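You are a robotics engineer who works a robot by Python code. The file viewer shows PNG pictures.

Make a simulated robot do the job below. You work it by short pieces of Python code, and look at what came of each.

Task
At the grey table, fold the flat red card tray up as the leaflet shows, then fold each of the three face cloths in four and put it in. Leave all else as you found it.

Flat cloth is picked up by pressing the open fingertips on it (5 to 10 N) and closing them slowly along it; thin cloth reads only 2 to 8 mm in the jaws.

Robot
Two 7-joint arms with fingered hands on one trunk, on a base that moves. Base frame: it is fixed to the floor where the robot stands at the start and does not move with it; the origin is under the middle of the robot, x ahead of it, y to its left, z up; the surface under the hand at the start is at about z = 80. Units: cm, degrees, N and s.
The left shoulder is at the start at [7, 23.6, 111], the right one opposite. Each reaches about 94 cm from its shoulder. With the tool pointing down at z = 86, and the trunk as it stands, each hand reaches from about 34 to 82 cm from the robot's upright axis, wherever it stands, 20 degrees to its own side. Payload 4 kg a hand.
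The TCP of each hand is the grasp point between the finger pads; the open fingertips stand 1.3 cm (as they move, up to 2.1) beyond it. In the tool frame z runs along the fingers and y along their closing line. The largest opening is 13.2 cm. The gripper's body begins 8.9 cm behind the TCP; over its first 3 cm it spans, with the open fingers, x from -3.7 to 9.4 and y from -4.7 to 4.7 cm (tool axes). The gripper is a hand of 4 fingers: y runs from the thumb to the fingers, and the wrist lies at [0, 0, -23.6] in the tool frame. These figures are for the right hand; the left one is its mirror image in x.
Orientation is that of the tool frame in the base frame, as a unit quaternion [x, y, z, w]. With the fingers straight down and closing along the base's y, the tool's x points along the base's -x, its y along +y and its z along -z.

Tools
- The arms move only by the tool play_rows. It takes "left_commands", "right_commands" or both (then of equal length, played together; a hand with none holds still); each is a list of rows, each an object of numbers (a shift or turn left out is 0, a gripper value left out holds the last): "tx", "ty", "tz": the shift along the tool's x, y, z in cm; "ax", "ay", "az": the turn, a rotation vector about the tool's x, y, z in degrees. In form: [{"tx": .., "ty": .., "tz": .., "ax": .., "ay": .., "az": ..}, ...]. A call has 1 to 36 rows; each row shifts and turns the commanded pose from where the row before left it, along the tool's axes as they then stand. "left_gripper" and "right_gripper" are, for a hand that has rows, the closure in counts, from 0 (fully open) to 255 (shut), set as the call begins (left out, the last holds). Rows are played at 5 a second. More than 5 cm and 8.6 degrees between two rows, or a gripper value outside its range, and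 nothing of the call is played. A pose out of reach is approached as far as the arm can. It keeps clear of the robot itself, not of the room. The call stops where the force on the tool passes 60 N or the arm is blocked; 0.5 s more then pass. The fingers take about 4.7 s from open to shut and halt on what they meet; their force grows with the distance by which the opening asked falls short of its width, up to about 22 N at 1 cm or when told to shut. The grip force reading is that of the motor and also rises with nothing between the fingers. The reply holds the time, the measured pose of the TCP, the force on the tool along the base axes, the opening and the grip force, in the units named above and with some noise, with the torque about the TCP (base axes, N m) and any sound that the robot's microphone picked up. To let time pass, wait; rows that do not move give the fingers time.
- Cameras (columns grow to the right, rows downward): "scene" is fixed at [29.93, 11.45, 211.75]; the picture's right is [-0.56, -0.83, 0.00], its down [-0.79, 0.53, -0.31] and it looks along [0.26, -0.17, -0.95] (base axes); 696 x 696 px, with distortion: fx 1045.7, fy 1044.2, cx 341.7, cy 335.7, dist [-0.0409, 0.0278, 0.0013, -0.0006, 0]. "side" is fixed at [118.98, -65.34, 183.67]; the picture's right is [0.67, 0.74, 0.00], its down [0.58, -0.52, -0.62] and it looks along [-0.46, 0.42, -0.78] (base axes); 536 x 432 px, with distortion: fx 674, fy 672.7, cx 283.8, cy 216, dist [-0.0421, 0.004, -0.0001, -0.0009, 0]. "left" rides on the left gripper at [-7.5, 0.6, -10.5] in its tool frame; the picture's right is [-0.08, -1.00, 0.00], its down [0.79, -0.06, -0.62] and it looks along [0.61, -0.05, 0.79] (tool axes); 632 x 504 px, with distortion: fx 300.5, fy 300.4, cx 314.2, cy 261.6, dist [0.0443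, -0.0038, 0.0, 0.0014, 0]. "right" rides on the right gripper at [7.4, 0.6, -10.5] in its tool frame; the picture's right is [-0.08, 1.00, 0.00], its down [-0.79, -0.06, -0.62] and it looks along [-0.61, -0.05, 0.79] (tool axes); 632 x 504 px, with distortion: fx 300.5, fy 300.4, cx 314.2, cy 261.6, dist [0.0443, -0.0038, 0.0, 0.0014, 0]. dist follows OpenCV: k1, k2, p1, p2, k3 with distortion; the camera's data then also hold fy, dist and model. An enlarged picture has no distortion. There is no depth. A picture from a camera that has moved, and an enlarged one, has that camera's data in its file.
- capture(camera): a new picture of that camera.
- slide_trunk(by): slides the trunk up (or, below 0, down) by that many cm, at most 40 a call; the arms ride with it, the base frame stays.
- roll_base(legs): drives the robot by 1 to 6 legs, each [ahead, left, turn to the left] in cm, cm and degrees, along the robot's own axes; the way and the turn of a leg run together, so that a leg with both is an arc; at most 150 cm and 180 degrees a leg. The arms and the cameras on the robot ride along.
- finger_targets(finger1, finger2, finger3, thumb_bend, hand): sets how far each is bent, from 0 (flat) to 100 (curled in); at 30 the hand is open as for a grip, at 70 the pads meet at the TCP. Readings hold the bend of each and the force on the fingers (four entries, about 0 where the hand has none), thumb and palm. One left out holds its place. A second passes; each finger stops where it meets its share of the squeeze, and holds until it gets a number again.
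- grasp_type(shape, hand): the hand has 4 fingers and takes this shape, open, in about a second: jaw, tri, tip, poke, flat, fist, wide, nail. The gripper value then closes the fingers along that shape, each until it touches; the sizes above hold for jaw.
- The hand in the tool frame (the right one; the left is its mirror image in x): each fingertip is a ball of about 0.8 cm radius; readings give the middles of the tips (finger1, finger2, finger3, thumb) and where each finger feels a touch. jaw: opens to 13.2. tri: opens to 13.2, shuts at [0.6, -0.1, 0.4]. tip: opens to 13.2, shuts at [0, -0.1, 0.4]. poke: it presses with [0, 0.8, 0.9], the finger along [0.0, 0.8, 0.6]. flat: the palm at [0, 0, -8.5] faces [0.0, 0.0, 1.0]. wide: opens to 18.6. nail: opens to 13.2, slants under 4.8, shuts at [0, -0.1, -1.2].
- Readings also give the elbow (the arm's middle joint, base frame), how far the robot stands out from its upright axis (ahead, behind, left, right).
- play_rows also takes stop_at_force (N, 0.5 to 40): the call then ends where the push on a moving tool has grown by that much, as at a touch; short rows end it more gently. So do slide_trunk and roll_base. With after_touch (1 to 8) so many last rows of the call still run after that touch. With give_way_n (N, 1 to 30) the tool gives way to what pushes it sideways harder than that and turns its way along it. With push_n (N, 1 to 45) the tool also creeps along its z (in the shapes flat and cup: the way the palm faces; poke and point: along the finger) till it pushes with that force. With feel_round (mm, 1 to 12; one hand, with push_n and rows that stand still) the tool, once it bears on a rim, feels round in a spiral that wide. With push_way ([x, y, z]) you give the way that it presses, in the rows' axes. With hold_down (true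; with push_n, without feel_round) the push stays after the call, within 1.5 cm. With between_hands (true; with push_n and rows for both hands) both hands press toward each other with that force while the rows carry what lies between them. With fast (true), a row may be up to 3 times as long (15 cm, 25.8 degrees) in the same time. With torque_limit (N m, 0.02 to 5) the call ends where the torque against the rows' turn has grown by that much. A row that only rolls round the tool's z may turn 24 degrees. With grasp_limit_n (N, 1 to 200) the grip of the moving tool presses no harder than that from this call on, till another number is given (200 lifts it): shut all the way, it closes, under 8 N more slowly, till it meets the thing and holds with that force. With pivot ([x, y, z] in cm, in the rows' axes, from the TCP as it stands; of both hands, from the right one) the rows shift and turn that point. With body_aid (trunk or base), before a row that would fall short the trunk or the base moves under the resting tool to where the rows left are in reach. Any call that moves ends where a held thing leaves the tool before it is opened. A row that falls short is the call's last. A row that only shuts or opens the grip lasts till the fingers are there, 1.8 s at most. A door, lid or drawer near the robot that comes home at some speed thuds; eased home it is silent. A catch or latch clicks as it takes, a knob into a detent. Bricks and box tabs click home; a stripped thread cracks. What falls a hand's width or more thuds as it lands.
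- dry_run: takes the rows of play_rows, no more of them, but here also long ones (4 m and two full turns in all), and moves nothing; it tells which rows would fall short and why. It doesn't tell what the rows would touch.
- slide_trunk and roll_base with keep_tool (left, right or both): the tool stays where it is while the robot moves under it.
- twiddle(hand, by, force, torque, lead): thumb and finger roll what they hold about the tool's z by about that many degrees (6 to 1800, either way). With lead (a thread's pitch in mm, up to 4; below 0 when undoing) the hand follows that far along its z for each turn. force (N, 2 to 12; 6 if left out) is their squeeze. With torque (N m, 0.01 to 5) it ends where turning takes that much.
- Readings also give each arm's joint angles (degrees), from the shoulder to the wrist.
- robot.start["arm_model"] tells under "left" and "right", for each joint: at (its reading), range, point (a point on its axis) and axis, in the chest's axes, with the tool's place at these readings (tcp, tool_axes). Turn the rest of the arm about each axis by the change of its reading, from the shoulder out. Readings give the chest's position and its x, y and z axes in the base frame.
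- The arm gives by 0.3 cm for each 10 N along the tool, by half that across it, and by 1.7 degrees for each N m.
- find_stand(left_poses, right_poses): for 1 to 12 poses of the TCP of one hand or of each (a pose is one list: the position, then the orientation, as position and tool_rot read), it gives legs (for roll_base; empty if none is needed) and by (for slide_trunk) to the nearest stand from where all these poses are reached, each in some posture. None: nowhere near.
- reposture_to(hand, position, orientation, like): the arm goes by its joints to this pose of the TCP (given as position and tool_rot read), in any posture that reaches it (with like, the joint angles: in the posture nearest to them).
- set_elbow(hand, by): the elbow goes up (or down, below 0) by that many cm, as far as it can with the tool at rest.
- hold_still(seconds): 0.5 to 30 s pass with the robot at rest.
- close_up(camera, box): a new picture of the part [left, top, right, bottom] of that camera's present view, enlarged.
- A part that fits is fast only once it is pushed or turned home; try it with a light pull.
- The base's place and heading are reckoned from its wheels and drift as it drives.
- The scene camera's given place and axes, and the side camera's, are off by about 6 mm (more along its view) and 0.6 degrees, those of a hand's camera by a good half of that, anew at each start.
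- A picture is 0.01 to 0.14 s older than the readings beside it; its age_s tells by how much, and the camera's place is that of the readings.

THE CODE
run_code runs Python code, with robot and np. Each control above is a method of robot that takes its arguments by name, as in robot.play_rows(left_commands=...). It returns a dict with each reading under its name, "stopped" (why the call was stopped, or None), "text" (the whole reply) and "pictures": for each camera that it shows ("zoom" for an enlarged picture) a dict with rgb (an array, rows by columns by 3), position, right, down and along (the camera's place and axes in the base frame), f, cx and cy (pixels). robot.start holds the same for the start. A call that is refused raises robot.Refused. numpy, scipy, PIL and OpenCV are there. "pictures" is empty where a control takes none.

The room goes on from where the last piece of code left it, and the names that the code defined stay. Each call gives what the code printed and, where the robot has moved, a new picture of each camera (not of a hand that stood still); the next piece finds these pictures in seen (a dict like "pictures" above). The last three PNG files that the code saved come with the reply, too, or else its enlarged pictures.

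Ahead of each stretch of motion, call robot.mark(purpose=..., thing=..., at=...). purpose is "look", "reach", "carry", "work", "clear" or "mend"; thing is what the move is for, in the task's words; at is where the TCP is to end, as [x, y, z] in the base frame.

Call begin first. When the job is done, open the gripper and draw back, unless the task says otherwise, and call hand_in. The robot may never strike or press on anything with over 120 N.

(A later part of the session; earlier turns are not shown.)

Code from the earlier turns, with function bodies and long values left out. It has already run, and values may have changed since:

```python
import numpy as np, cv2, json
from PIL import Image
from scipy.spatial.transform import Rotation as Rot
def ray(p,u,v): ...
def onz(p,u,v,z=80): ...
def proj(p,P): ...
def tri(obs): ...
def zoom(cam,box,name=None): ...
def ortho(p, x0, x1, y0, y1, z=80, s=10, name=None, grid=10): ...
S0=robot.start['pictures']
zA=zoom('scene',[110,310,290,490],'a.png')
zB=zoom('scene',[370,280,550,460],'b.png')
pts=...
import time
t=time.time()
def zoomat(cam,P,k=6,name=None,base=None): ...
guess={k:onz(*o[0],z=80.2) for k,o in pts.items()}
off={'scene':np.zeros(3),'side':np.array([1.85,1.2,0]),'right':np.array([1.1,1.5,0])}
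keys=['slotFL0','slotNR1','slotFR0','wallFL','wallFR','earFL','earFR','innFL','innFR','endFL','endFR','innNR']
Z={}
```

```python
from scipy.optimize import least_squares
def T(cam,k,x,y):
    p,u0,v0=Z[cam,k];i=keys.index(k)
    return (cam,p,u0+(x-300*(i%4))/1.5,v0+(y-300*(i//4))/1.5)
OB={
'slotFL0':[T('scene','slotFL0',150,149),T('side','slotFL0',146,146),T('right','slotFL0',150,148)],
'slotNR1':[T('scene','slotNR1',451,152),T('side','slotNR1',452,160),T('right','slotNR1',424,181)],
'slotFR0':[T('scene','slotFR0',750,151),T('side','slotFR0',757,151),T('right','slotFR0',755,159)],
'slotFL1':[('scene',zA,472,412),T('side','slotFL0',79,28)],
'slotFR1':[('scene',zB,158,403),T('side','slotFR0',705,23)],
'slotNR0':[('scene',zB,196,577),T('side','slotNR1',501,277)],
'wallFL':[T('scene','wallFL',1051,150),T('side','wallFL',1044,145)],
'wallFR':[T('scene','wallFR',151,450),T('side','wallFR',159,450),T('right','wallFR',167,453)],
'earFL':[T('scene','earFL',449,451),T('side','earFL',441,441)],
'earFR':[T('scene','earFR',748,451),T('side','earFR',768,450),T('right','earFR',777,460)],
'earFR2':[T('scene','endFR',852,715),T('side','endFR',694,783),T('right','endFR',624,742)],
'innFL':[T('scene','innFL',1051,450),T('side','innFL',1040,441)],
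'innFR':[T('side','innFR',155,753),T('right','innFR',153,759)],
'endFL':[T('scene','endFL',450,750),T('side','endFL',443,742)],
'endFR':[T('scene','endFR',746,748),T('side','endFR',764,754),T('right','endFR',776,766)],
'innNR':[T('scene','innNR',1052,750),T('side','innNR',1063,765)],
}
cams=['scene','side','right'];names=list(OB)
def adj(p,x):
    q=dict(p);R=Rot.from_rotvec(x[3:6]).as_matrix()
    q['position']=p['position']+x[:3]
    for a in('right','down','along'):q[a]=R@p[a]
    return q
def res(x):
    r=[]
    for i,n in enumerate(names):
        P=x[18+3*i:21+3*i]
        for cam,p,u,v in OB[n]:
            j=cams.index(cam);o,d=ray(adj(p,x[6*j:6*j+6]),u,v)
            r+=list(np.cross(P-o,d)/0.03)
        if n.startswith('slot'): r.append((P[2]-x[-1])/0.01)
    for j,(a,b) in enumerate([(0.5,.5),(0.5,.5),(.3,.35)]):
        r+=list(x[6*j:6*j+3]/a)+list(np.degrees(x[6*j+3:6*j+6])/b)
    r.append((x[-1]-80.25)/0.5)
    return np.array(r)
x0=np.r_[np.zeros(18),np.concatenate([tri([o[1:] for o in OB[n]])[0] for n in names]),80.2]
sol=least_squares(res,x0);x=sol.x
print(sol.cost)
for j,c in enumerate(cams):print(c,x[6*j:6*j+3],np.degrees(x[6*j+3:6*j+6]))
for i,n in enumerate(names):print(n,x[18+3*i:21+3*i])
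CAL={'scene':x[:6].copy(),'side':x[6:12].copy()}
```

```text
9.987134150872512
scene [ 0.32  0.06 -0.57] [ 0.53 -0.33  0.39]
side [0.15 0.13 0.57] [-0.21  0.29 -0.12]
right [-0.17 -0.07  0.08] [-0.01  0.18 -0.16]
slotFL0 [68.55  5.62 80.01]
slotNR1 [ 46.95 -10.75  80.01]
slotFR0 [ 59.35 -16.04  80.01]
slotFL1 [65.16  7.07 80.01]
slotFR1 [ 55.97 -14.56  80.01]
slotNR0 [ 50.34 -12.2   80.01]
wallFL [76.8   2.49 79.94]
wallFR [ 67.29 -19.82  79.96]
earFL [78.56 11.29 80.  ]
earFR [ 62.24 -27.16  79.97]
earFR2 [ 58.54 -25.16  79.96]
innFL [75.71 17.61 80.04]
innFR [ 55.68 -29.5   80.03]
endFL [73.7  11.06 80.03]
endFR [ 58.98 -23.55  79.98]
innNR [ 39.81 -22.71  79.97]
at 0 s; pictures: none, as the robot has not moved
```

```python
from scipy.spatial.transform import Slerp
Zv=np.array([0,0,1.])
C=np.array([57.75,-2.565,0]); ang=np.radians(-23.0)
def setframe(c,a):
    global C,Wv,Uv
    C=np.array([c[0],c[1],0.]);a=np.radians(a);Wv=np.array([np.cos(a),np.sin(a),0]);Uv=np.array([-np.sin(a),np.cos(a),0])
setframe([57.75,-2.565],-23.0)
def TP(w,u,z): return C+w*Wv+u*Uv+z*Zv
def toT(P): P=np.array(P)-C; return np.array([P@Wv,P@Uv,P[2]])
def unit(v): v=np.array(v,float);return v/np.linalg.norm(v)
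def ori(y,lean=None,deg=0):
    """fingers down, closing line y; wrist leaned toward horizontal dir lean by deg"""
    y=unit(y);z=-Zv;R=Rot.from_matrix(np.c_[np.cross(y,z),y,z])
    if lean is not None and deg: R=Rot.from_rotvec(unit(np.cross(Zv,lean))*np.radians(deg))*R
    return R
last=robot.start
def pose(h): return np.array(last[h+'_position'],float),Rot.from_quat(last[h+'_tool_rot'])
def dense(wps,blend):
    P=[];Q=[]
    for (p0,r0),(p1,r1) in zip(wps[:-1],wps[1:]):
        n=max(2,int(max(np.linalg.norm(p1-p0)/0.1,np.degrees((r0.inv()*r1).magnitude())/0.3)))
        t=np.arange(n)/n
        P.append(p0+t[:,None]*(p1-p0));Q.append(Slerp([0,1],Rot.concatenate([r0,r1]))(t).as_quat())
    P=np.vstack(P+[wps[-1][0][None]]);Q=np.vstack(Q+[wps[-1][1].as_quat()[None]])
    for i in range(1,len(Q)):
        if Q[i]@Q[i-1]<0:Q[i]*=-1
    k=int(blend/0.1)
    if k>0 and len(wps)>2:
        A=np.c_[P,Q];B=A.copy();cs=np.vstack([np.zeros(7),np.cumsum(A,0)])
        for i in range(len(A)):
            m=min(k,i,len(A)-1-i);B[i]=(cs[i+m+1]-cs[i-m])/(2*m+1)
        P,Q=B[:,:3],B[:,3:]
    return P,Rot.from_quat(Q)
def cost(P,R,v,w):
    return np.r_[0,np.cumsum(np.maximum(np.linalg.norm(np.diff(P,axis=0),axis=1)/v,np.degrees((R[:-1].inv()*R[1:]).magnitude())/w)+1e-9)]
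def sample(P,R,s,n,ease=True):
    wts=np.ones(n)
    if ease and n>=4: wts[0]=wts[-1]=.45
    if ease and n>=7: wts[0]=wts[-1]=.35;wts[1]=wts[-2]=.75
    t=np.r_[0,np.cumsum(wts)]/wts.sum()*s[-1];t[-1]=s[-1]
    return np.c_[[np.interp(t,s,P[:,i]) for i in range(3)]].T,Slerp(s,R)(np.clip(t,0,s[-1]))
def torows(P,R):
    rows=[]
    for i in range(len(P)-1):
        d=R[i].inv().apply(P[i+1]-P[i]);a=np.degrees((R[i].inv()*R[i+1]).as_rotvec())
        rows.append(dict(zip(['tx','ty','tz','ax','ay','az'],[round(float(q),4) for q in np.r_[d,a]])))
    return rows
def mkrows(L=None,R=None,v=4.0,w=7.5,blend=2,ease=True,start=None,nmin=1):
    D={};n=nmin
    for h,wp in(('left',L),('right',R)):
        if wp is None: continue
        cur=(start or {}).get(h) or pose(h);wps=[cur]
        for p,r in wp: wps.append((np.array(p,float),wps[-1][1] if r is None else r))
        P,Q=dense(wps,blend);s=cost(P,Q,v,w);D[h]=(P,Q,s)
        m=int(np.ceil(s[-1]-1e-6))
        if ease: m+= 2 if m>=5 else (1 if m>=3 else 0)
        n=max(n,m)
    return {h+'_commands':torows(*sample(*D[h],n,ease)) for h in D}
def show(r,hands=('left','right')):
    print('t',r.get('clock'),'stopped',r['stopped'])
    for h in hands:
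        if h+'_position' in r: print(h,'pos',np.array(r[h+'_position']),'T',toT(r[h+'_position']),'F',r[h+'_force'],'open',r[h+'_opening'],'grip',r[h+'_grip_force'],'ff',r[h+'_finger forces'],'q',r[h+'_joint angles'])
    for l in r['text'].split('\n'):
        if not l.startswith(('left_','right_','clock','trunk travel','robot x','stands out','chest')): print('  |',l)
def do(r,hands=('left','right'),quiet=False):
    global last
    last={**last,**r}
    if not quiet or r['stopped']: show(r,hands)
    return r
def go(L=None,R=None,v=4.0,w=7.5,blend=2,ease=True,start=None,nmin=1,tail=0,quiet=False,**kw):
    c=mkrows(L,R,v,w,blend,ease,start,nmin)
    for k in c:c[k]+=[{'tx':0}]*tail
    n=len(next(iter(c.values())));hands=[k.split('_')[0] for k in c]
    for i in range(0,n,36):
        r=do(robot.play_rows(**{k:x[i:i+36] for k,x in c.items()},**kw),hands,quiet)
        if r['stopped']:break
    return r
def dry(L=None,R=None,start=None):
    c={}
    for h,wp in(('left',L),('right',R)):
        if wp is None: continue
        wps=[pose(h)]
        for p,r in wp: wps.append((np.array(p,float),wps[-1][1] if r is None else r))
        c[h+'_commands']=torows(np.array([a for a,b in wps]),Rot.concatenate([b for a,b in wps]))
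    n=max(len(x) for x in c.values())
    for k in c:c[k]+=[{'tx':0}]*(n-len(c[k]))
    r=robot.dry_run(**c);print(r['text']);return r
def mark(p,t,a): robot.mark(purpose=p,thing=t,at=[round(float(q),1) for q in a])
def cam(c):
    p=robot.capture(camera=c)['pictures'][c]
    return adj(p,CAL[c]) if c in CAL else p
def zat(c,P,k=4,name=None):
    p=zoomat(c,P,k,name,base=cam(c))
    return adj(p,CAL[c]) if c in CAL else p
RH=ori(Uv,Uv,20)
dry(L=[(TP(0,6,88),RH),(TP(0,6,81.2),RH)],R=[(TP(14,-4,88),ori(-Wv,Wv,10)),(TP(14,-4,80),ori(-Wv,Wv,10)),(TP(9,-4,86),ori(-Wv,Wv,30)),(TP(3,-4,85),ori(-Wv,Wv,30)),(TP(-14,-4,90),ori(-Wv,-Wv,10)),(TP(-14,-4,80),ori(-Wv,-Wv,10)),(TP(-9,-4,85),ori(-Wv,-Wv,30))])
```

```text
right hand would fall short: row 1, 2, 3, 4 (row 1: joint 3 at its end (1 is at the shoulder); short by 2.3 cm and 6.0 degrees; another posture of the arm reaches the last pose; with body_aid the robot looks for a place from which the rows are in reach)
left fingertips at the last pose, as now bent (base frame): [[64.8, 8.4, 78.3], [62.7, 9.3, 78.3], [60.6, 10.2, 78.3], [57.2, -3.7, 83.5]]
right fingertips at the last pose, as now bent (base frame): [[41.3, -2.4, 80.9], [42.2, -0.3, 80.9], [43.1, 1.8, 80.9], [54.0, -5.3, 88.5]]
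at 0 s; pictures: scene, side
```

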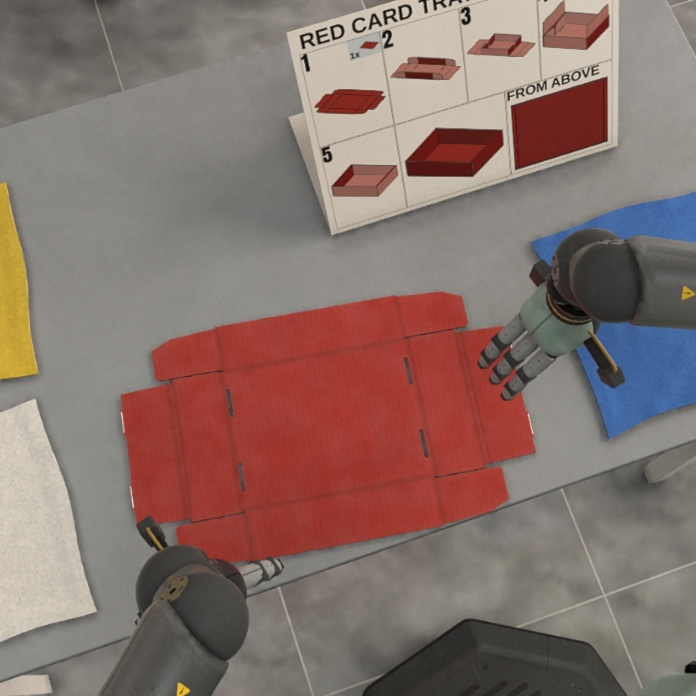

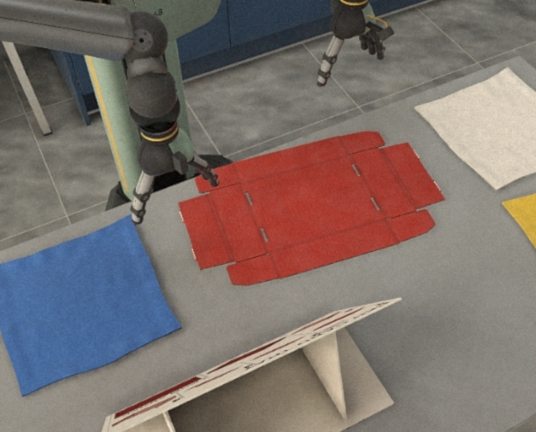

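```python
AM=robot.start['arm_model']
def fk(h,q,chest=None):
    m=AM[h];R=np.eye(3);t=np.zeros(3);pts=[]
    for i in range(7):
        a=np.array(m['axis'][i]);p=np.array(m['point'][i]);pts.append(R@p+t)
        Ri=Rot.from_rotvec(unit(a)*np.radians(q[i]-m['at'][i])).as_matrix()
        t=t+R@(p-Ri@p);R=R@Ri
    P=R@np.array(m['tcp'])+t;Rt=R@np.array(m['tool_axes']).T
    cp,cR=chest if chest is not None else (np.array(last['chest position']),np.array(last['chest axes']).T)
    return cR@P+cp,cR@Rt,np.array([cR@p+cp for p in pts])
def chest_at(x,y,hd,z): 
    R=Rot.from_euler('z',hd,degrees=True).as_matrix();return np.array([x,y,z])+R@[0.37,0.2,0],R
def ik(h,P,R,q0,chest=None,marg=8):
    rg=np.array(AM[h]['range']);Rm=R.as_matrix();q0=np.array(q0,float)
    def f(q):
        p,r,_=fk(h,q,chest)
        lim=np.maximum(0,rg[:,0]+marg*2-q)+np.maximum(0,q-rg[:,1]+marg*2)
        return np.r_[(p-P),np.degrees(Rot.from_matrix(r@Rm.T).as_rotvec())*.5,(q-q0)*0.003,lim*0.02]
    s=least_squares(f,np.clip(q0,rg[:,0]+.1,rg[:,1]-.1),bounds=(rg[:,0],rg[:,1]),max_nfev=60)
    e=f(s.x);return s.x,np.linalg.norm(e[:6]),np.min(np.minimum(s.x-rg[:,0],rg[:,1]-s.x))
print(fk('left',last['left_joint angles'])[0],fk('right',last['right_joint angles'])[0])
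tests={'right':[(TP(14,-4,80),ori(-Wv,Wv,10)),(TP(9,-4,86),ori(-Wv,Wv,30)),(TP(-14,-4,80),ori(-Wv,-Wv,10)),(TP(-9,-4,85),ori(-Wv,-Wv,30)),(TP(0,-24,80),ori(Uv,-Uv,15)),(TP(0,-12,84),ori(Uv,-Uv,35)),(TP(0,-12,84),ori(Uv,Uv,20)),(TP(0,-6,81),ori(Uv,-Uv,20))],
'left':[(TP(0,6,81),ori(Uv,Uv,20)),(TP(0,6,81),ori(-Uv,Uv,20)),(TP(0,24,81),ori(-Uv,Uv,20)),(TP(0,12,84),ori(-Uv,-Uv,20)),(TP(9,16,84),ori(-Wv)),(TP(-9,16,84),ori(-Wv))]}
for st in [(0,0,0,111),(0,0,0,121),(0,0,0,131),(6,19,-23,111),(6,19,-23,121),(10,17,-23,126),(10,17,-23,133)]:
    print(st)
    for h in tests:
        q=last[h+'_joint angles'];o=[]
        for P,R in tests[h]:
            q,e,m=ik(h,P,R,q,chest_at(*st));o.append('%.1f/%d'%(e,m))
        print('  ',h,o)
```

```text
[43.78 19.91 94.45] [ 48.15 -27.95  94.13]
(0, 0, 0, 111)
   right ['1.0/0', '4.1/0', '0.0/24', '0.0/17', '0.0/15', '0.0/23', '0.0/12', '0.0/20']
   left ['0.0/17', '0.0/15', '0.0/15', '0.0/13', '0.8/0', '0.0/15']
(0, 0, 0, 121)
   right ['1.4/0', '3.8/0', '0.0/18', '0.0/14', '0.0/16', '0.0/23', '0.0/13', '0.0/20']
   left ['0.0/15', '0.0/15', '0.0/16', '0.0/14', '0.9/0', '0.0/15']
(0, 0, 0, 131)
   right ['3.1/0', '4.7/0', '0.0/15', '0.0/14', '0.0/22', '0.0/28', '0.0/13', '0.0/21']
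   left ['0.0/15', '0.0/15', '0.1/3', '0.0/14', '2.2/0', '0.0/15']
(6, 19, -23, 111)
   right ['3.4/0', '7.4/0', '0.0/19', '0.0/14', '0.0/21', '0.0/31', '0.0/13', '0.0/23']
   left ['0.0/24', '0.0/17', '0.0/15', '0.0/12', '0.0/14', '0.0/20']
(6, 19, -23, 121)
   right ['4.0/0', '7.2/0', '0.0/16', '0.0/16', '0.0/21', '0.0/30', '0.0/13', '0.0/23']
   left ['0.0/20', '0.0/21', '0.0/20', '0.0/12', '0.0/14', '0.0/17']
(10, 17, -23, 126)
   right ['1.9/0', '4.8/0', '0.0/15', '0.0/15', '0.0/22', '0.0/30', '0.0/14', '0.0/21']
   left ['0.0/19', '0.0/26', '0.0/26', '0.0/14', '0.0/14', '0.0/15']
(10, 17, -23, 133)
   right ['3.4/0', '5.7/0', '0.0/15', '0.0/15', '0.0/31', '0.0/39', '0.0/14', '0.0/23']
   left ['0.0/17', '0.0/28', '0.0/29', '0.0/14', '0.0/14', '0.0/15']
at 0 s; pictures: none, as the robot has not moved
```

```python
rng=np.random.default_rng(0)
def fam(h,P,R,chest,n=25):
    rg=np.array(AM[h]['range']);out=[]
    for i in range(n):
        q,e,m=ik(h,P,R,rng.uniform(rg[:,0],rg[:,1]),chest)
        if e<.2: out.append((np.round(q).astype(int).tolist(),int(m),np.round(fk(h,q,chest)[2][3]).tolist()))
    return sorted(out,key=lambda a:-a[1])
for P,R in tests['right'][:2]:
    for o in fam('right',P,R,chest_at(0,0,0,111))[:8]:print(o)
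    print()
q=last['right_joint angles']
for lean in [-30,-15,0,10,20,30]:
  print(lean,[ '%.1f/%d'%ik('right',TP(w,-4,81),ori(-Wv,Wv,lean),q,chest_at(0,0,0,111))[1:] for w in (-14,-7,0,7,14)])
for st in [(0,0,0,100),(0,0,0,90),(15,0,0,111),(15,10,0,111),(20,12,-23,111),(20,12,-23,121),(20,12,-23,131)]:
  print(st,[ '%.1f/%d'%ik('right',P,R,q,chest_at(*st))[1:] for P,R in tests['right']])
print(ik('right',TP(14,-4,81),ori(-Wv,Wv,0),q,chest_at(0,0,0,111)))
```

```text
([76, -5, 17, 12, -63, -105, -93], 10, [41.0, -21.0, 105.0])
([76, -4, 16, 11, -62, -104, -93], 9, [41.0, -22.0, 106.0])
([76, -13, -11, 13, 62, -105, 156], 9, [40.0, -15.0, 106.0])
([76, -13, -11, 13, 62, -105, 156], 9, [40.0, -15.0, 106.0])


-30 ['0.0/11', '0.0/17', '0.0/15', '0.0/15', '0.0/15']
-15 ['0.0/22', '0.0/20', '0.0/15', '0.0/15', '0.0/14']
0 ['0.0/25', '0.0/19', '0.0/15', '0.0/15', '0.0/13']
10 ['0.0/23', '0.0/17', '0.0/15', '0.0/14', '1.0/0']
20 ['0.0/22', '0.0/15', '0.0/14', '0.1/0', '3.9/0']
30 ['0.0/19', '0.0/15', '0.0/8', '2.7/0', '6.7/0']
(0, 0, 0, 100) ['1.9/0', '5.6/0', '0.0/23', '0.0/15', '0.0/17', '0.0/26', '0.0/8', '0.0/29']
(0, 0, 0, 90) ['3.8/0', '7.8/0', '0.0/20', '0.0/15', '0.0/15', '0.0/30', '0.0/0', '0.0/22']
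(15, 0, 0, 111) ['0.0/15', '0.0/15', '0.0/6', '0.0/4', '0.9/0', '0.5/0', '0.0/15', '0.0/8']
(15, 10, 0, 111) ['0.0/15', '0.0/11', '2.8/0', '4.2/0', '0.0/6', '0.0/4', '0.0/14', '0.0/7']
(20, 12, -23, 111) ['0.0/15', '0.0/11', '0.4/0', '2.0/0', '0.0/14', '0.0/12', '0.0/15', '0.0/15']
(20, 12, -23, 121) ['0.0/14', '0.0/12', '0.0/7', '0.0/0', '0.0/15', '0.0/15', '0.0/15', '0.0/21']
(20, 12, -23, 131) ['0.0/14', '0.0/9', '0.0/15', '0.0/0', '0.0/15', '0.0/15', '0.0/15', '0.0/17']
(array([ 104.24,    0.72, -133.66,   47.05,  -65.61,   39.51,  -17.59]), np.float64(0.013950320567159759), np.float64(13.340264331543978))
at 0 s; pictures: none, as the robot has not moved
```

```python
for hd in (0,-12,-23):
  for d in (44,47,50):
    for zz in (111,120):
      a=np.radians(hd);st=(C[0]-d*np.cos(a),C[1]-d*np.sin(a),hd,zz);o=[]
      for h in tests:
        q=last[h+'_joint angles']
        for P,R in tests[h]:
            q,e,m=ik(h,P,R,q,chest_at(*st));o.append('%d'%m if e<.2 else 'X%.0f'%e)
      print(np.round(st,1),' '.join(o))
```

```text
[ 13.8  -2.6   0.  111. ] 15 15 12 5 X0 0 14 12 23 20 15 14 14 15
[ 13.8  -2.6   0.  120. ] 15 15 12 0 6 7 15 18 19 23 20 14 14 15
[ 10.8  -2.6   0.  111. ] 15 14 15 8 4 6 15 17 22 18 15 14 14 15
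[ 10.8  -2.6   0.  120. ] 14 15 15 2 10 12 15 19 19 21 18 14 14 15
[  7.8  -2.6   0.  111. ] 14 5 19 10 9 11 15 21 21 16 15 14 14 16
[  7.8  -2.6   0.  120. ] 14 8 17 5 15 17 15 19 18 19 16 14 14 15
[ 14.7   6.6 -12.  111. ] 15 11 5 2 10 10 15 16 24 24 18 14 15 8
[ 14.7   6.6 -12.  120. ] 14 13 12 3 15 15 15 18 20 26 24 14 15 12
[ 11.8   7.2 -12.  111. ] 14 0 9 6 16 15 15 21 24 21 16 14 14 14
[ 11.8   7.2 -12.  120. ] 14 3 15 7 15 21 15 19 20 24 22 14 14 15
[  8.8   7.8 -12.  111. ] 12 X2 13 9 17 21 15 20 23 19 15 14 14 17
[  8.8   7.8 -12.  120. ] 12 X2 19 11 15 23 15 19 20 22 20 14 14 15
[ 17.2  14.6 -23.  111. ] 14 0 1 X1 16 19 15 21 22 X22 X26 X25 X54 X53
[ 17.2  14.6 -23.  120. ] 14 2 8 3 15 22 15 19 21 X20 X24 X23 X54 X52
[ 14.5  15.8 -23.  111. ] 13 X2 5 0 20 25 15 21 25 X23 X27 X27 X54 X53
[ 14.5  15.8 -23.  120. ] 12 X2 12 6 16 23 15 19 21 27 25 14 14 13
[ 11.7  17.  -23.  111. ] 4 X4 9 4 23 31 15 21 25 X24 X28 X28 X55 X53
[ 11.7  17.  -23.  120. ] 0 X3 15 10 20 28 15 20 21 25 23 14 14 16
at 0 s; pictures: none, as the robot has not moved
```

```python
mark('reach','red card tray',[54,20,101])
do(robot.slide_trunk(by=7))
do(robot.roll_base(legs=[[10,1.5,-3]]))
print(last['robot x, y, heading'],last['chest position'])
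do(robot.grasp_type(shape='nail',hand='right'),['right'])
print(last['right_fingertips'],last['right_bend'])
RF=ori(-Wv,Wv,8)
dry(L=[(TP(0,7,87),RH)],R=[(TP(14.5,-4,87),RF),(TP(14.5,-4,79),RF)])
```

```text
t 1.4 stopped None
left pos [ 44.08  19.85 101.18] T [-21.34  15.29 101.18] F [0.2, -0.2, 0.1] open 13.18 grip 0.1 ff [0.1, 0.1, 0.0, 0.1, 0.1, 0.1] q [139.2, 38.7, -124.1, 122.9, -69.7, 30.9, -102.0]
right pos [ 48.51 -28.02 100.94] T [  1.44 -27.04 100.94] F [0.1, -0.2, 0.1] open 13.18 grip 0.0 ff [0.0, 0.0, 0.0, 0.0, 0.0, 0.1] q [140.3, 44.1, -132.4, 112.9, -73.2, 29.9, 59.9]
t 3.3 stopped None
left pos [ 55.3   18.96 101.29] T [-10.67  18.86 101.29] F [-0.1, -0.3, -0.1] open 13.18 grip 0.1 ff [0.1, 0.0, 0.1, 0.0, 0.1, 0.0] q [139.3, 38.7, -124.1, 122.9, -69.8, 31.0, -102.1]
right pos [ 57.35 -29.04 101.03] T [  9.98 -24.53 101.03] F [0.0, 0.1, 0.3] open 13.18 grip 0.0 ff [0.0, 0.1, 0.0, 0.0, 0.0, 0.0] q [140.4, 44.1, -132.4, 113.0, -73.3, 29.9, 59.9]
[10.32, 1.38, -2.7] [10.71, 1.23, 117.91]
t 4.2 stopped None
right pos [ 57.36 -29.05 101.03] T [  9.99 -24.53 101.03] F [0.5, 0.1, 0.2] open 13.2 grip 0.1 ff [0.0, 0.0, 0.0, 0.0, 0.0, 0.1] q [140.3, 44.1, -132.4, 112.9, -73.3, 29.9, 59.9]
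[[2.29, 10.1, -1.08], [0.0, 7.44, 0.48], [-2.26, 10.11, -1.08], [0.05, -7.59, 0.39]] [3.0, 30.0, 3.0, 26.0]
every row is in reach
left fingertips at the last pose, as now bent (base frame): [[65.2, 9.3, 84.1], [63.1, 10.2, 84.1], [61.0, 11.1, 84.1], [57.6, -2.8, 89.3]]
right fingertips at the last pose, as now bent (base frame): [[59.5, -10.2, 81.6], [62.7, -9.0, 79.6], [61.3, -5.9, 81.6], [76.4, -14.8, 77.6]]
at 4 s; pictures: scene, right, left, side
```

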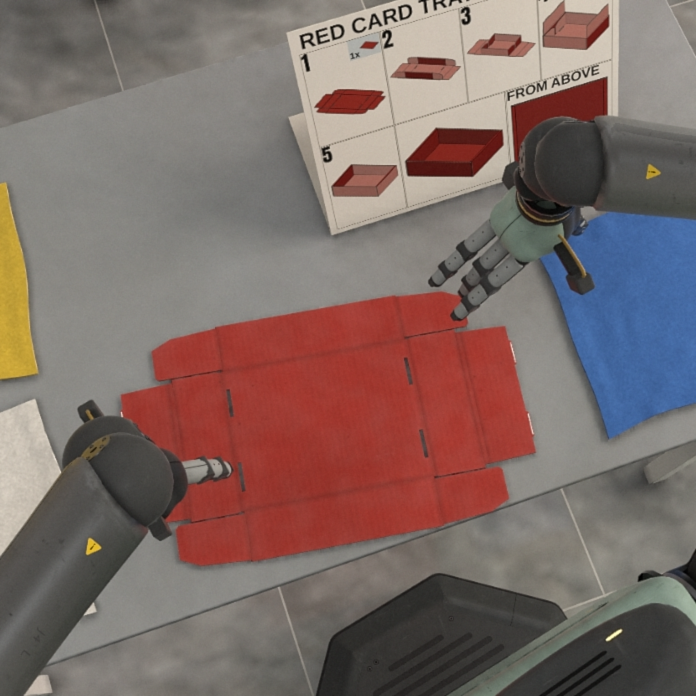

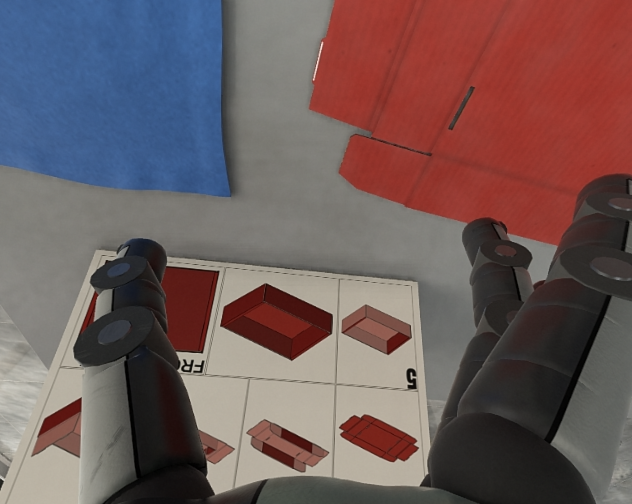

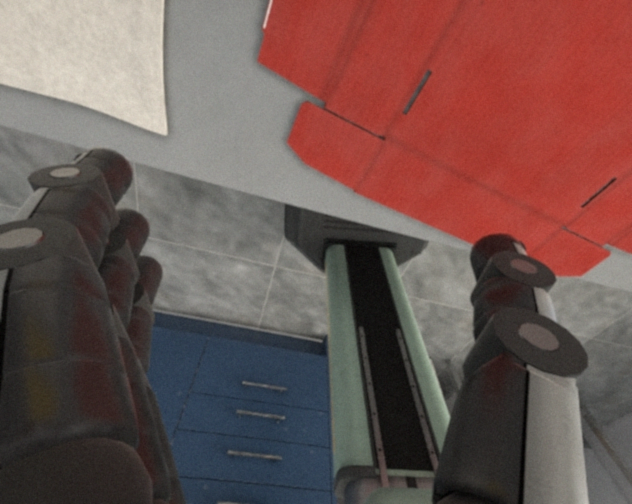

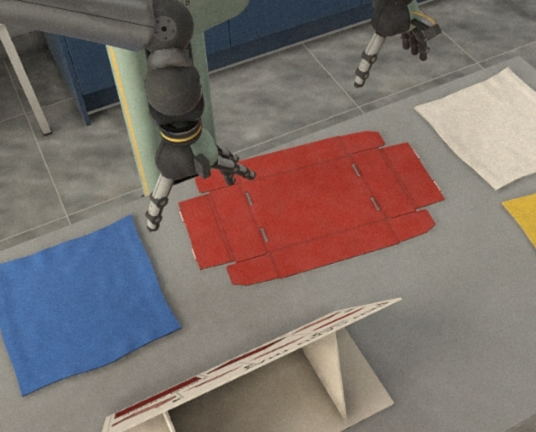

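```python
mark('reach','red card tray',TP(14.5,-4,84))
r=go(L=[(TP(0,7,86),RH)],R=[(TP(14,-6,90),RF),(TP(14.5,-4,84),RF)],v=2.5,w=5,left_gripper=235,right_gripper=195,tail=2)
print(last['right_fingertips'],last['right_bend'],last['left_fingertips'])
z=zoom('right',[214,150,414,310],'a.png')
z=zat('side',TP(14.5,-4,84),5,'b.png')
z=zat('scene',TP(14.5,-4,84),5,'c.png')
```

```text
t 9.1 stopped None
left pos [60.49  3.92 86.11] T [-0.01  7.04 86.11] F [0.0, -0.1, 0.4] open 0.94 grip 0.0 ff [0.0, 0.0, 0.1, 0.0, 0.1, 0.0] q [111.3, 26.6, -124.4, 103.8, -44.2, 23.4, -119.9]
right pos [ 69.39 -11.84  84.07] T [14.34 -3.99 84.07] F [0.3, -0.3, 0.1] open 3.1 grip 0.0 ff [0.1, 0.0, 0.1, 0.0, 0.0, 0.0] q [105.8, 11.4, -126.3, 73.0, -63.3, 31.8, -7.6]
  | left joints allow a turn about the tool's z of: [60.0, -300.0]
  | right joints allow a turn about the tool's z of: [190.0, -180.0]
[[2.36, 10.3, -1.21], [-0.09, 2.26, -1.16], [-2.34, 10.32, -1.22], [-0.03, -2.48, -1.23]] [1.0, 66.0, 1.0, 50.0] [[-2.31, 1.4, 0.42], [0.04, 1.3, 0.49], [2.33, 1.29, 0.51], [-0.02, -1.33, 0.32]]
at 9 s; pictures: scene, right, left, side, a.png, b.png, c.png
```

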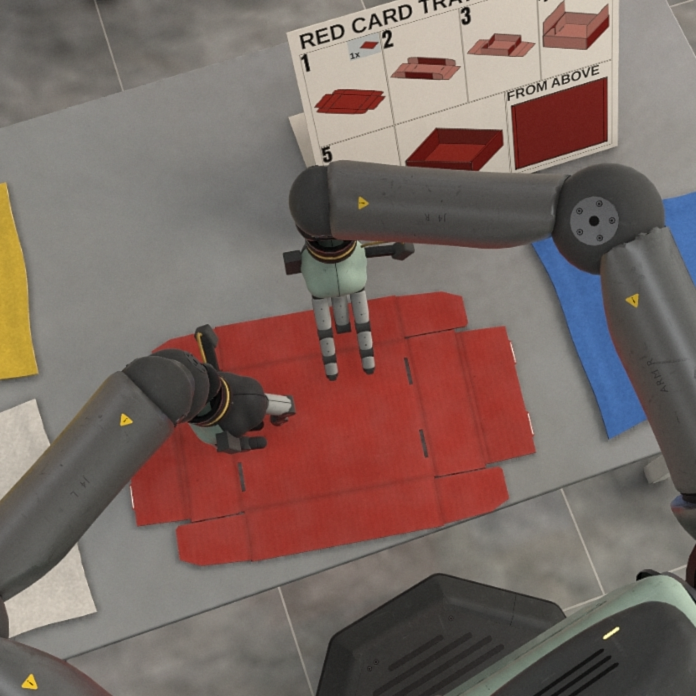

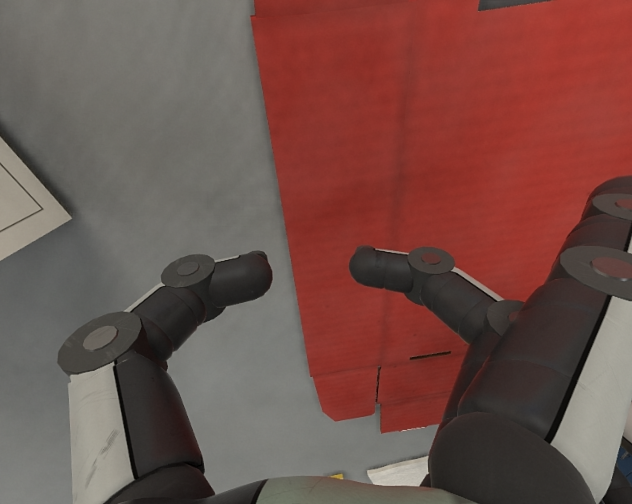

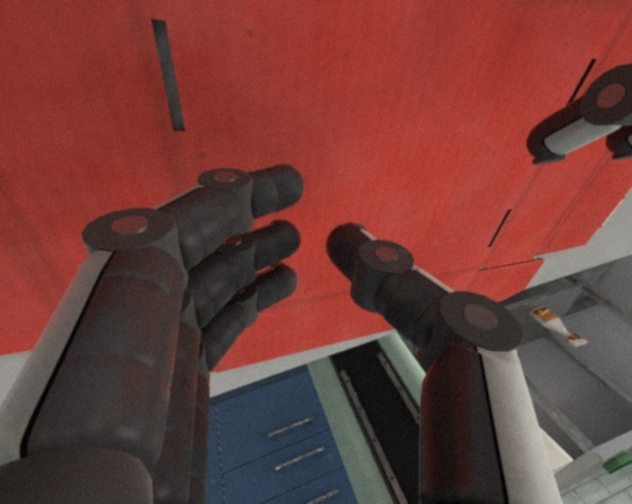

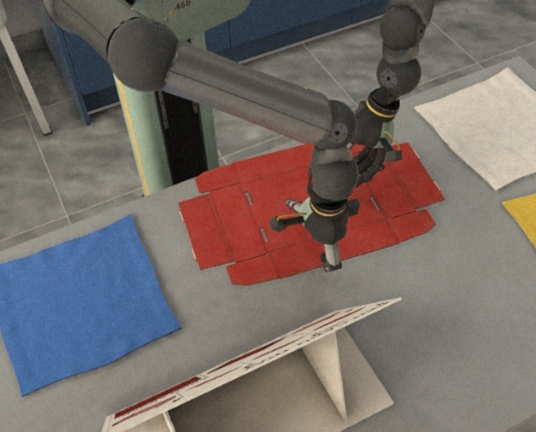

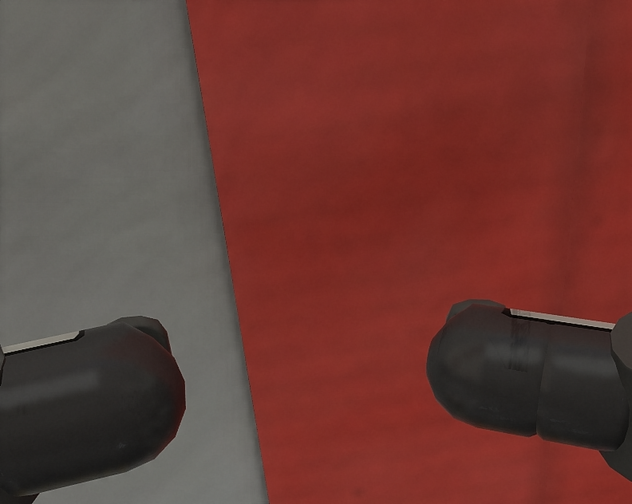

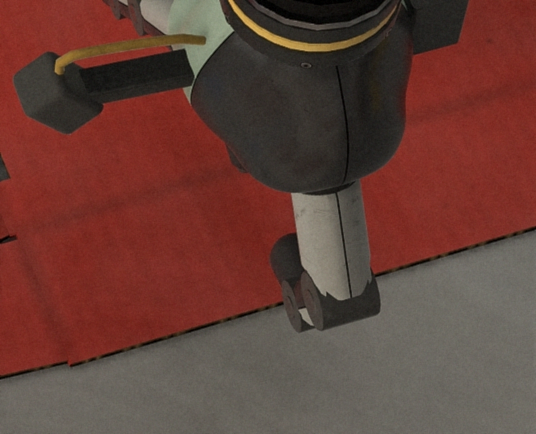

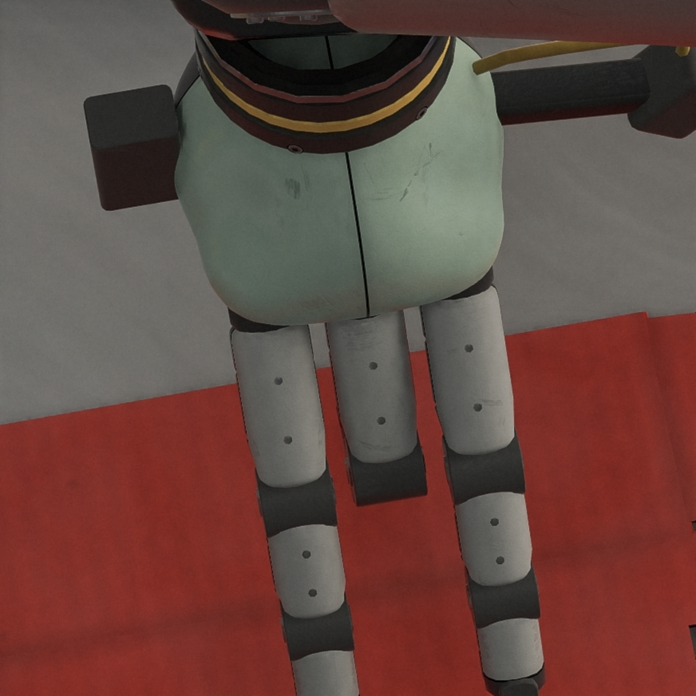

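```python
def ontool(p,u,v,h,x=0):
    P,R=pose(h);o,d=ray(p,u,v);o=R.inv().apply(o-P);d=R.inv().apply(d);return o+d*(x-o[0])/d[0]
pr=cam('right')
for n,(u,v,x) in {'thumb tip':(252,275,0),'thumb j3':(187,270,1),'thumb j2':(99,335,1.1),'f tip':(369,267,0),'f j3':(430,259,1)}.items(): print(n,ontool(pr,u,v,'right',x))
for uv in [(254,15),(280,180),(300,310),(314,376)]: print(toT(onz(pr,*uv,z=80)))
print(toT(onz(pr,411,358,80)),toT(onz(pr,450,352,80)))
pl=cam('left')
for uv in [(158,20),(178,130),(594,60),(509,210),(492,246)]: print('L',toT(onz(pl,*uv,z=80)))
z=zoom('right',[200,230,305,314],'a.png')
z2=zoom('left',[515,100,620,184],'b.png')
z3=zat('side',TP(4,-4,85),6,'c.png')
```

```text
thumb tip [ 0.   -2.38 -1.62]
thumb j3 [ 1.   -4.35 -2.33]
thumb j2 [ 1.1  -5.8  -5.11]
f tip [-0.    2.14 -1.55]
f j3 [ 1.    3.97 -2.52]
[ 15.36 -11.71  80.  ]
[15.36 -5.47 80.  ]
[15.38  4.   80.  ]
[15.07 12.29 80.  ]
[ 6.53 11.99 80.  ] [ 3.06 12.02 80.  ]
L [ 6.97 11.63 80.  ]
L [ 3.15 11.7  80.  ]
L [  6.69 -13.13  80.  ]
L [ -3.65 -13.03  80.  ]
L [ -7.41 -13.38  80.  ]
at 9 s; pictures: a.png, b.png, c.png
```

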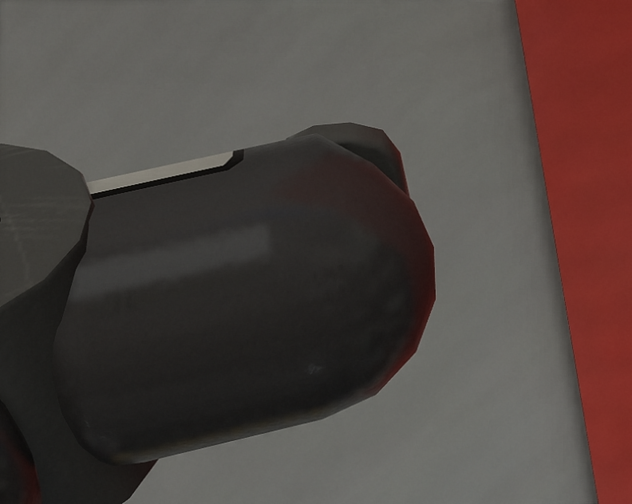

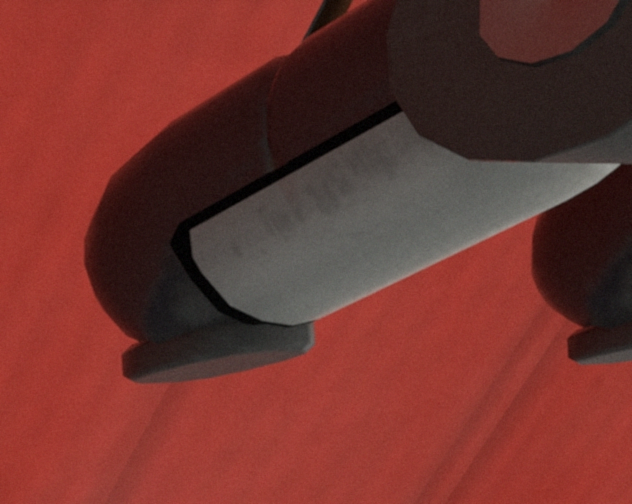

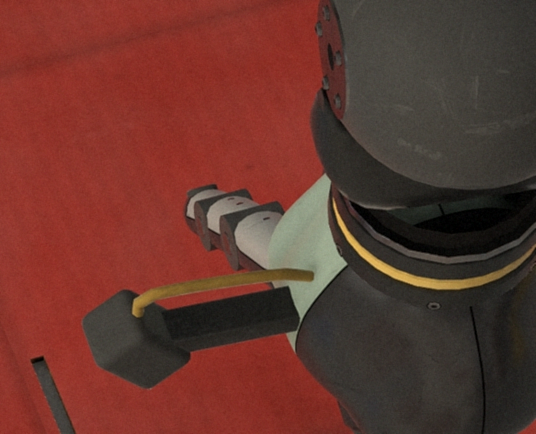

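```python
a=ontool(z,90,190,'right',0.65);b=ontool(z,235,158,'right',0.65);print(a,b,np.degrees(np.arctan2(b[1]-a[1],b[2]-a[2])))
for uv,x in [((435,270),0),((350,123),.5),((385,130),.5),((402,160),.3),((290,138),.5)]: print(uv,ontool(z,*uv,'right',x))
# the idle finger seen from the left camera, in the right tool frame
for uv,x in [((400,108),-1.65),((187,228),-1.65),((312,335),-1.8),((123,365),-2.3),((140,380),-2.3),((85,245),-2.3)]: print(uv,ontool(z2,*uv,'right',x))
mark('reach','red card tray',TP(0,7,81.3))
r=go(L=[(TP(0,7,82.6),None)],v=2,quiet=True)
r=go(L=[(TP(0,7,80.3),None)],v=.4,ease=False,stop_at_force=3)
print(last['left_fingertips'])
```

```text
[ 0.65 -3.7  -1.48] [ 0.65 -2.81 -1.23] 74.36352648471883
(435, 270) [-0.   -1.57 -1.69]
(350, 123) [ 0.5  -2.17 -0.71]
(385, 130) [ 0.5  -1.92 -0.82]
(402, 160) [ 0.3  -1.83 -0.89]
(290, 138) [ 0.5  -2.55 -0.84]
(400, 108) [-1.65  9.36 -2.37]
(187, 228) [-1.65 10.22 -1.34]
(312, 335) [-1.8  10.68 -2.51]
(123, 365) [-2.3  11.02 -1.71]
(140, 380) [-2.3  11.09 -1.87]
(85, 245) [-2.3  10.35 -1.14]
t 11.2 stopped stopped in row 4 (left hand): the force on the tool changed by as much as was asked; the commanded pose now lies on the row's line, as far along as the tool got
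left pos [60.54  3.86 81.91] T [ 0.06  7.   81.91] F [0.2, 0.0, 0.1] open 0.94 grip 0.1 ff [0.0, 0.1, 0.2, 0.0, 0.1, 0.0] q [106.6, 25.3, -125.9, 101.5, -42.0, 20.1, -121.7]
  | left joints allow a turn about the tool's z of: [60.0, -310.0]
  | stopped in row 4 (left hand): the force on the tool changed by as much as was asked; the commanded pose now lies on the row's line, as far along as the tool got
[[-2.31, 1.4, 0.42], [0.04, 1.3, 0.49], [2.33, 1.29, 0.51], [-0.02, -1.33, 0.32]]
at 11 s; pictures: scene, left, side
```

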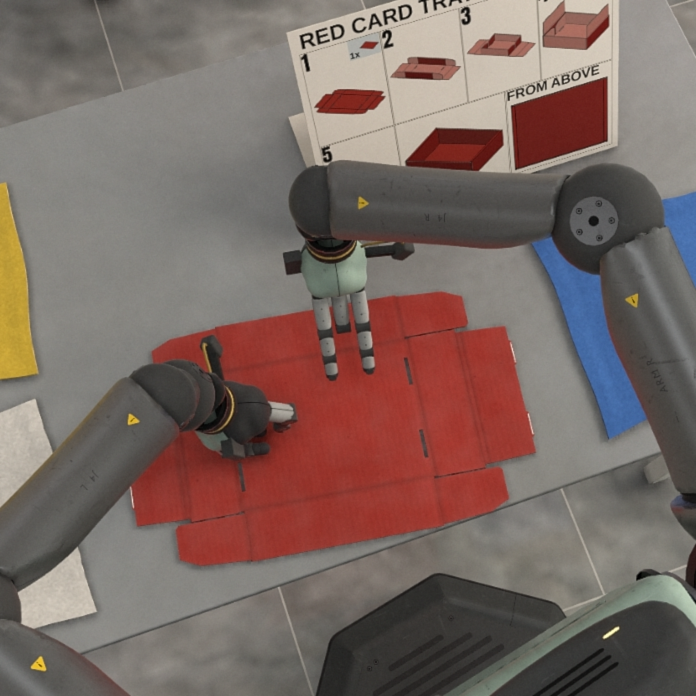

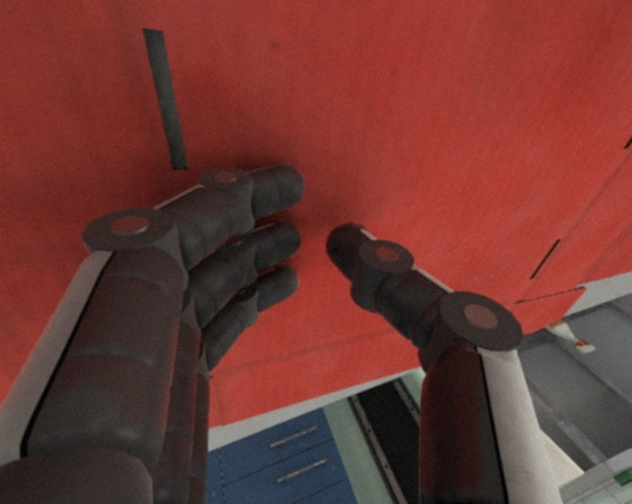

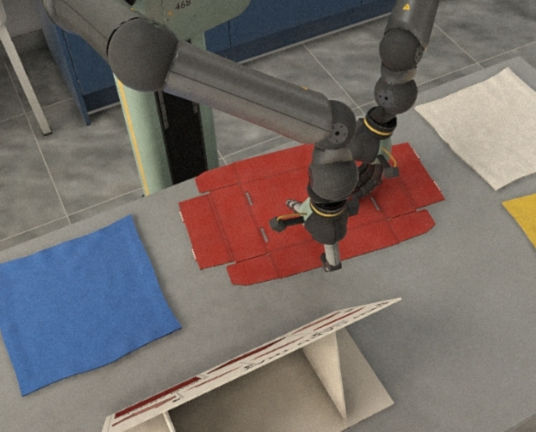

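```python
def hold(h,n=10,rows=4):
    way=pose(h)[1].inv().apply(-Zv)
    return do(robot.play_rows(**{h+'_commands':[{'tx':0}]*rows},push_n=n,push_way=[float(a) for a in way],hold_down=True),[h])
mark('work','red card tray',pose('left')[0])
hold('left',10,5)
RF=ori(-Wv,Wv,4)
mark('reach','far wall of the red card tray',TP(14.3,-4,79.9))
r=go(R=[(TP(14.3,-4,81),RF)],v=2,quiet=True)
r=go(R=[(TP(14.3,-4,79.0),RF)],v=.25,ease=False,stop_at_force=2)
show(r)
print(last['right_fingertips'])
z=zoom('right',[214,190,414,350],'a.png')
```

```text
t 12.7 stopped None
left pos [60.56  3.89 81.81] T [ 0.06  7.04 81.81] F [-0.3, 2.2, 10.9] open 0.98 grip 0.1 ff [3.4, 4.1, 3.5, 0.0, 0.0, 0.1] q [106.4, 25.3, -125.9, 101.2, -42.0, 20.1, -122.0]
  | left joints allow a turn about the tool's z of: [60.0, -310.0]
t 15.9 stopped stopped in row 9 (right hand): the force on the tool changed by as much as was asked; the commanded pose now lies on the row's line, as far along as the tool got
right pos [ 69.34 -11.9   79.57] T [14.32 -4.06 79.57] F [0.1, 0.1, 0.6] open 3.09 grip 0.0 ff [0.0, 0.5, 0.0, 0.0, 0.0, 0.0] q [101.7, 12.0, -126.4, 75.3, -59.8, 22.9, -4.9]
  | right joints allow a turn about the tool's z of: [190.0, -180.0]
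  | stopped in row 9 (right hand): the force on the tool changed by as much as was asked; the commanded pose now lies on the row's line, as far along as the tool got
t 15.9 stopped stopped in row 9 (right hand): the force on the tool changed by as much as was asked; the commanded pose now lies on the row's line, as far along as the tool got
left pos [60.52  3.81 81.92] T [ 0.06  6.95 81.92] F [-0.9, 0.4, 10.6] open 0.99 grip 0.1 ff [2.1, 5.6, 3.2, 0.1, 0.0, 0.0] q [106.4, 25.3, -125.8, 101.3, -42.0, 20.1, -121.8]
right pos [ 69.34 -11.9   79.57] T [14.32 -4.06 79.57] F [0.1, 0.1, 0.6] open 3.09 grip 0.0 ff [0.0, 0.5, 0.0, 0.0, 0.0, 0.0] q [101.7, 12.0, -126.4, 75.3, -59.8, 22.9, -4.9]
  | right joints allow a turn about the tool's z of: [190.0, -180.0]
  | stopped in row 9 (right hand): the force on the tool changed by as much as was asked; the commanded pose now lies on the row's line, as far along as the tool got
[[2.36, 10.3, -1.21], [-0.09, 2.26, -1.16], [-2.34, 10.32, -1.22], [-0.03, -2.48, -1.23]]
at 16 s; pictures: scene, right, side, a.png
```

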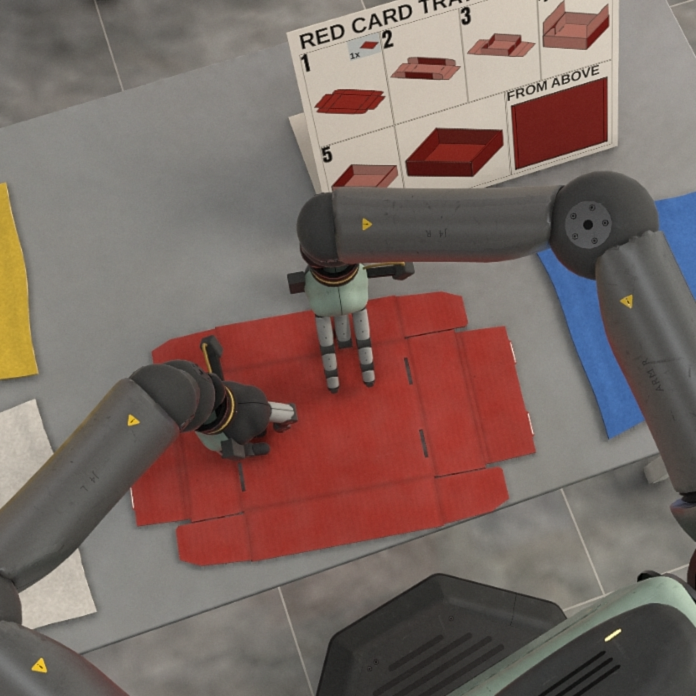

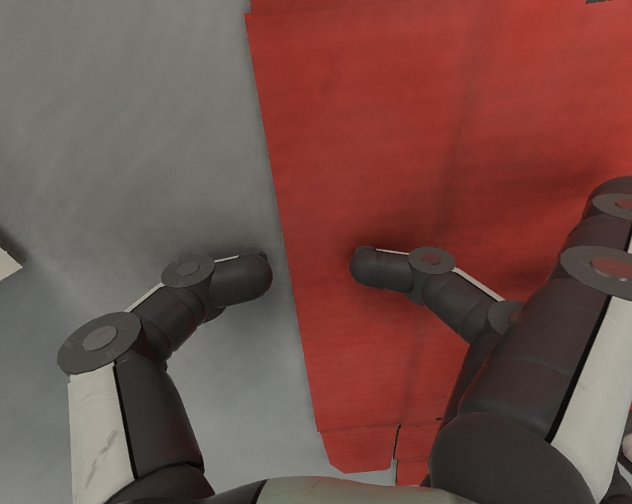

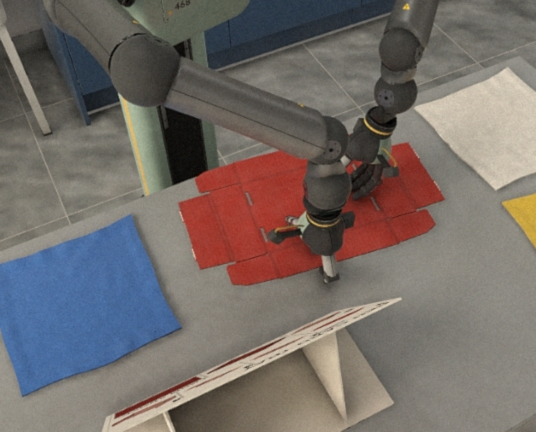

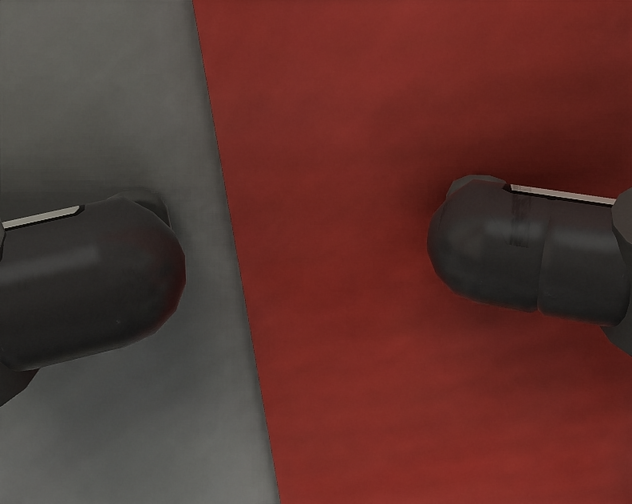

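```python
RF=ori(-Wv,Wv,7)
mark('work','far wall of the red card tray',TP(13.2,-4,79.6))
r=go(R=[(TP(14.3,-4.05,79.62),RF)],v=.5,w=2,ease=False,push_n=2.5,tail=3)
p0=pose('right')[0]
r=go(R=[(p0-1.15*Wv,None)],v=.15,ease=False,push_n=2.5,tail=2)
print(last['right_fingertips'])
z=zoom('right',[214,190,414,350],'a.png')
z=zat('side',TP(15.5,-4,80),6,'b.png')
```

```text
t 17.2 stopped None
right pos [ 69.33 -11.81  79.6 ] T [14.27 -3.99 79.6 ] F [0.5, -0.1, 3.2] open 3.12 grip 0.0 ff [0.0, 0.1, 0.1, 0.0, 3.4, 0.1] q [101.0, 10.7, -127.0, 71.4, -60.6, 27.6, -7.7]
  | right joints allow a turn about the tool's z of: [190.0, -180.0]
t 19.7 stopped None
right pos [ 68.38 -11.44  79.68] T [13.25 -4.02 79.68] F [3.3, -1.2, 0.7] open 3.18 grip 0.1 ff [0.0, 0.0, 0.0, 0.1, 4.1, 0.1] q [101.4, 11.7, -125.9, 74.3, -60.9, 26.1, -6.1]
  | right joints allow a turn about the tool's z of: [190.0, -180.0]
[[2.36, 10.3, -1.21], [-0.04, 2.35, -1.06], [-2.34, 10.32, -1.22], [-0.02, -2.72, -1.23]]
at 20 s; pictures: scene, right, side, a.png, b.png
```

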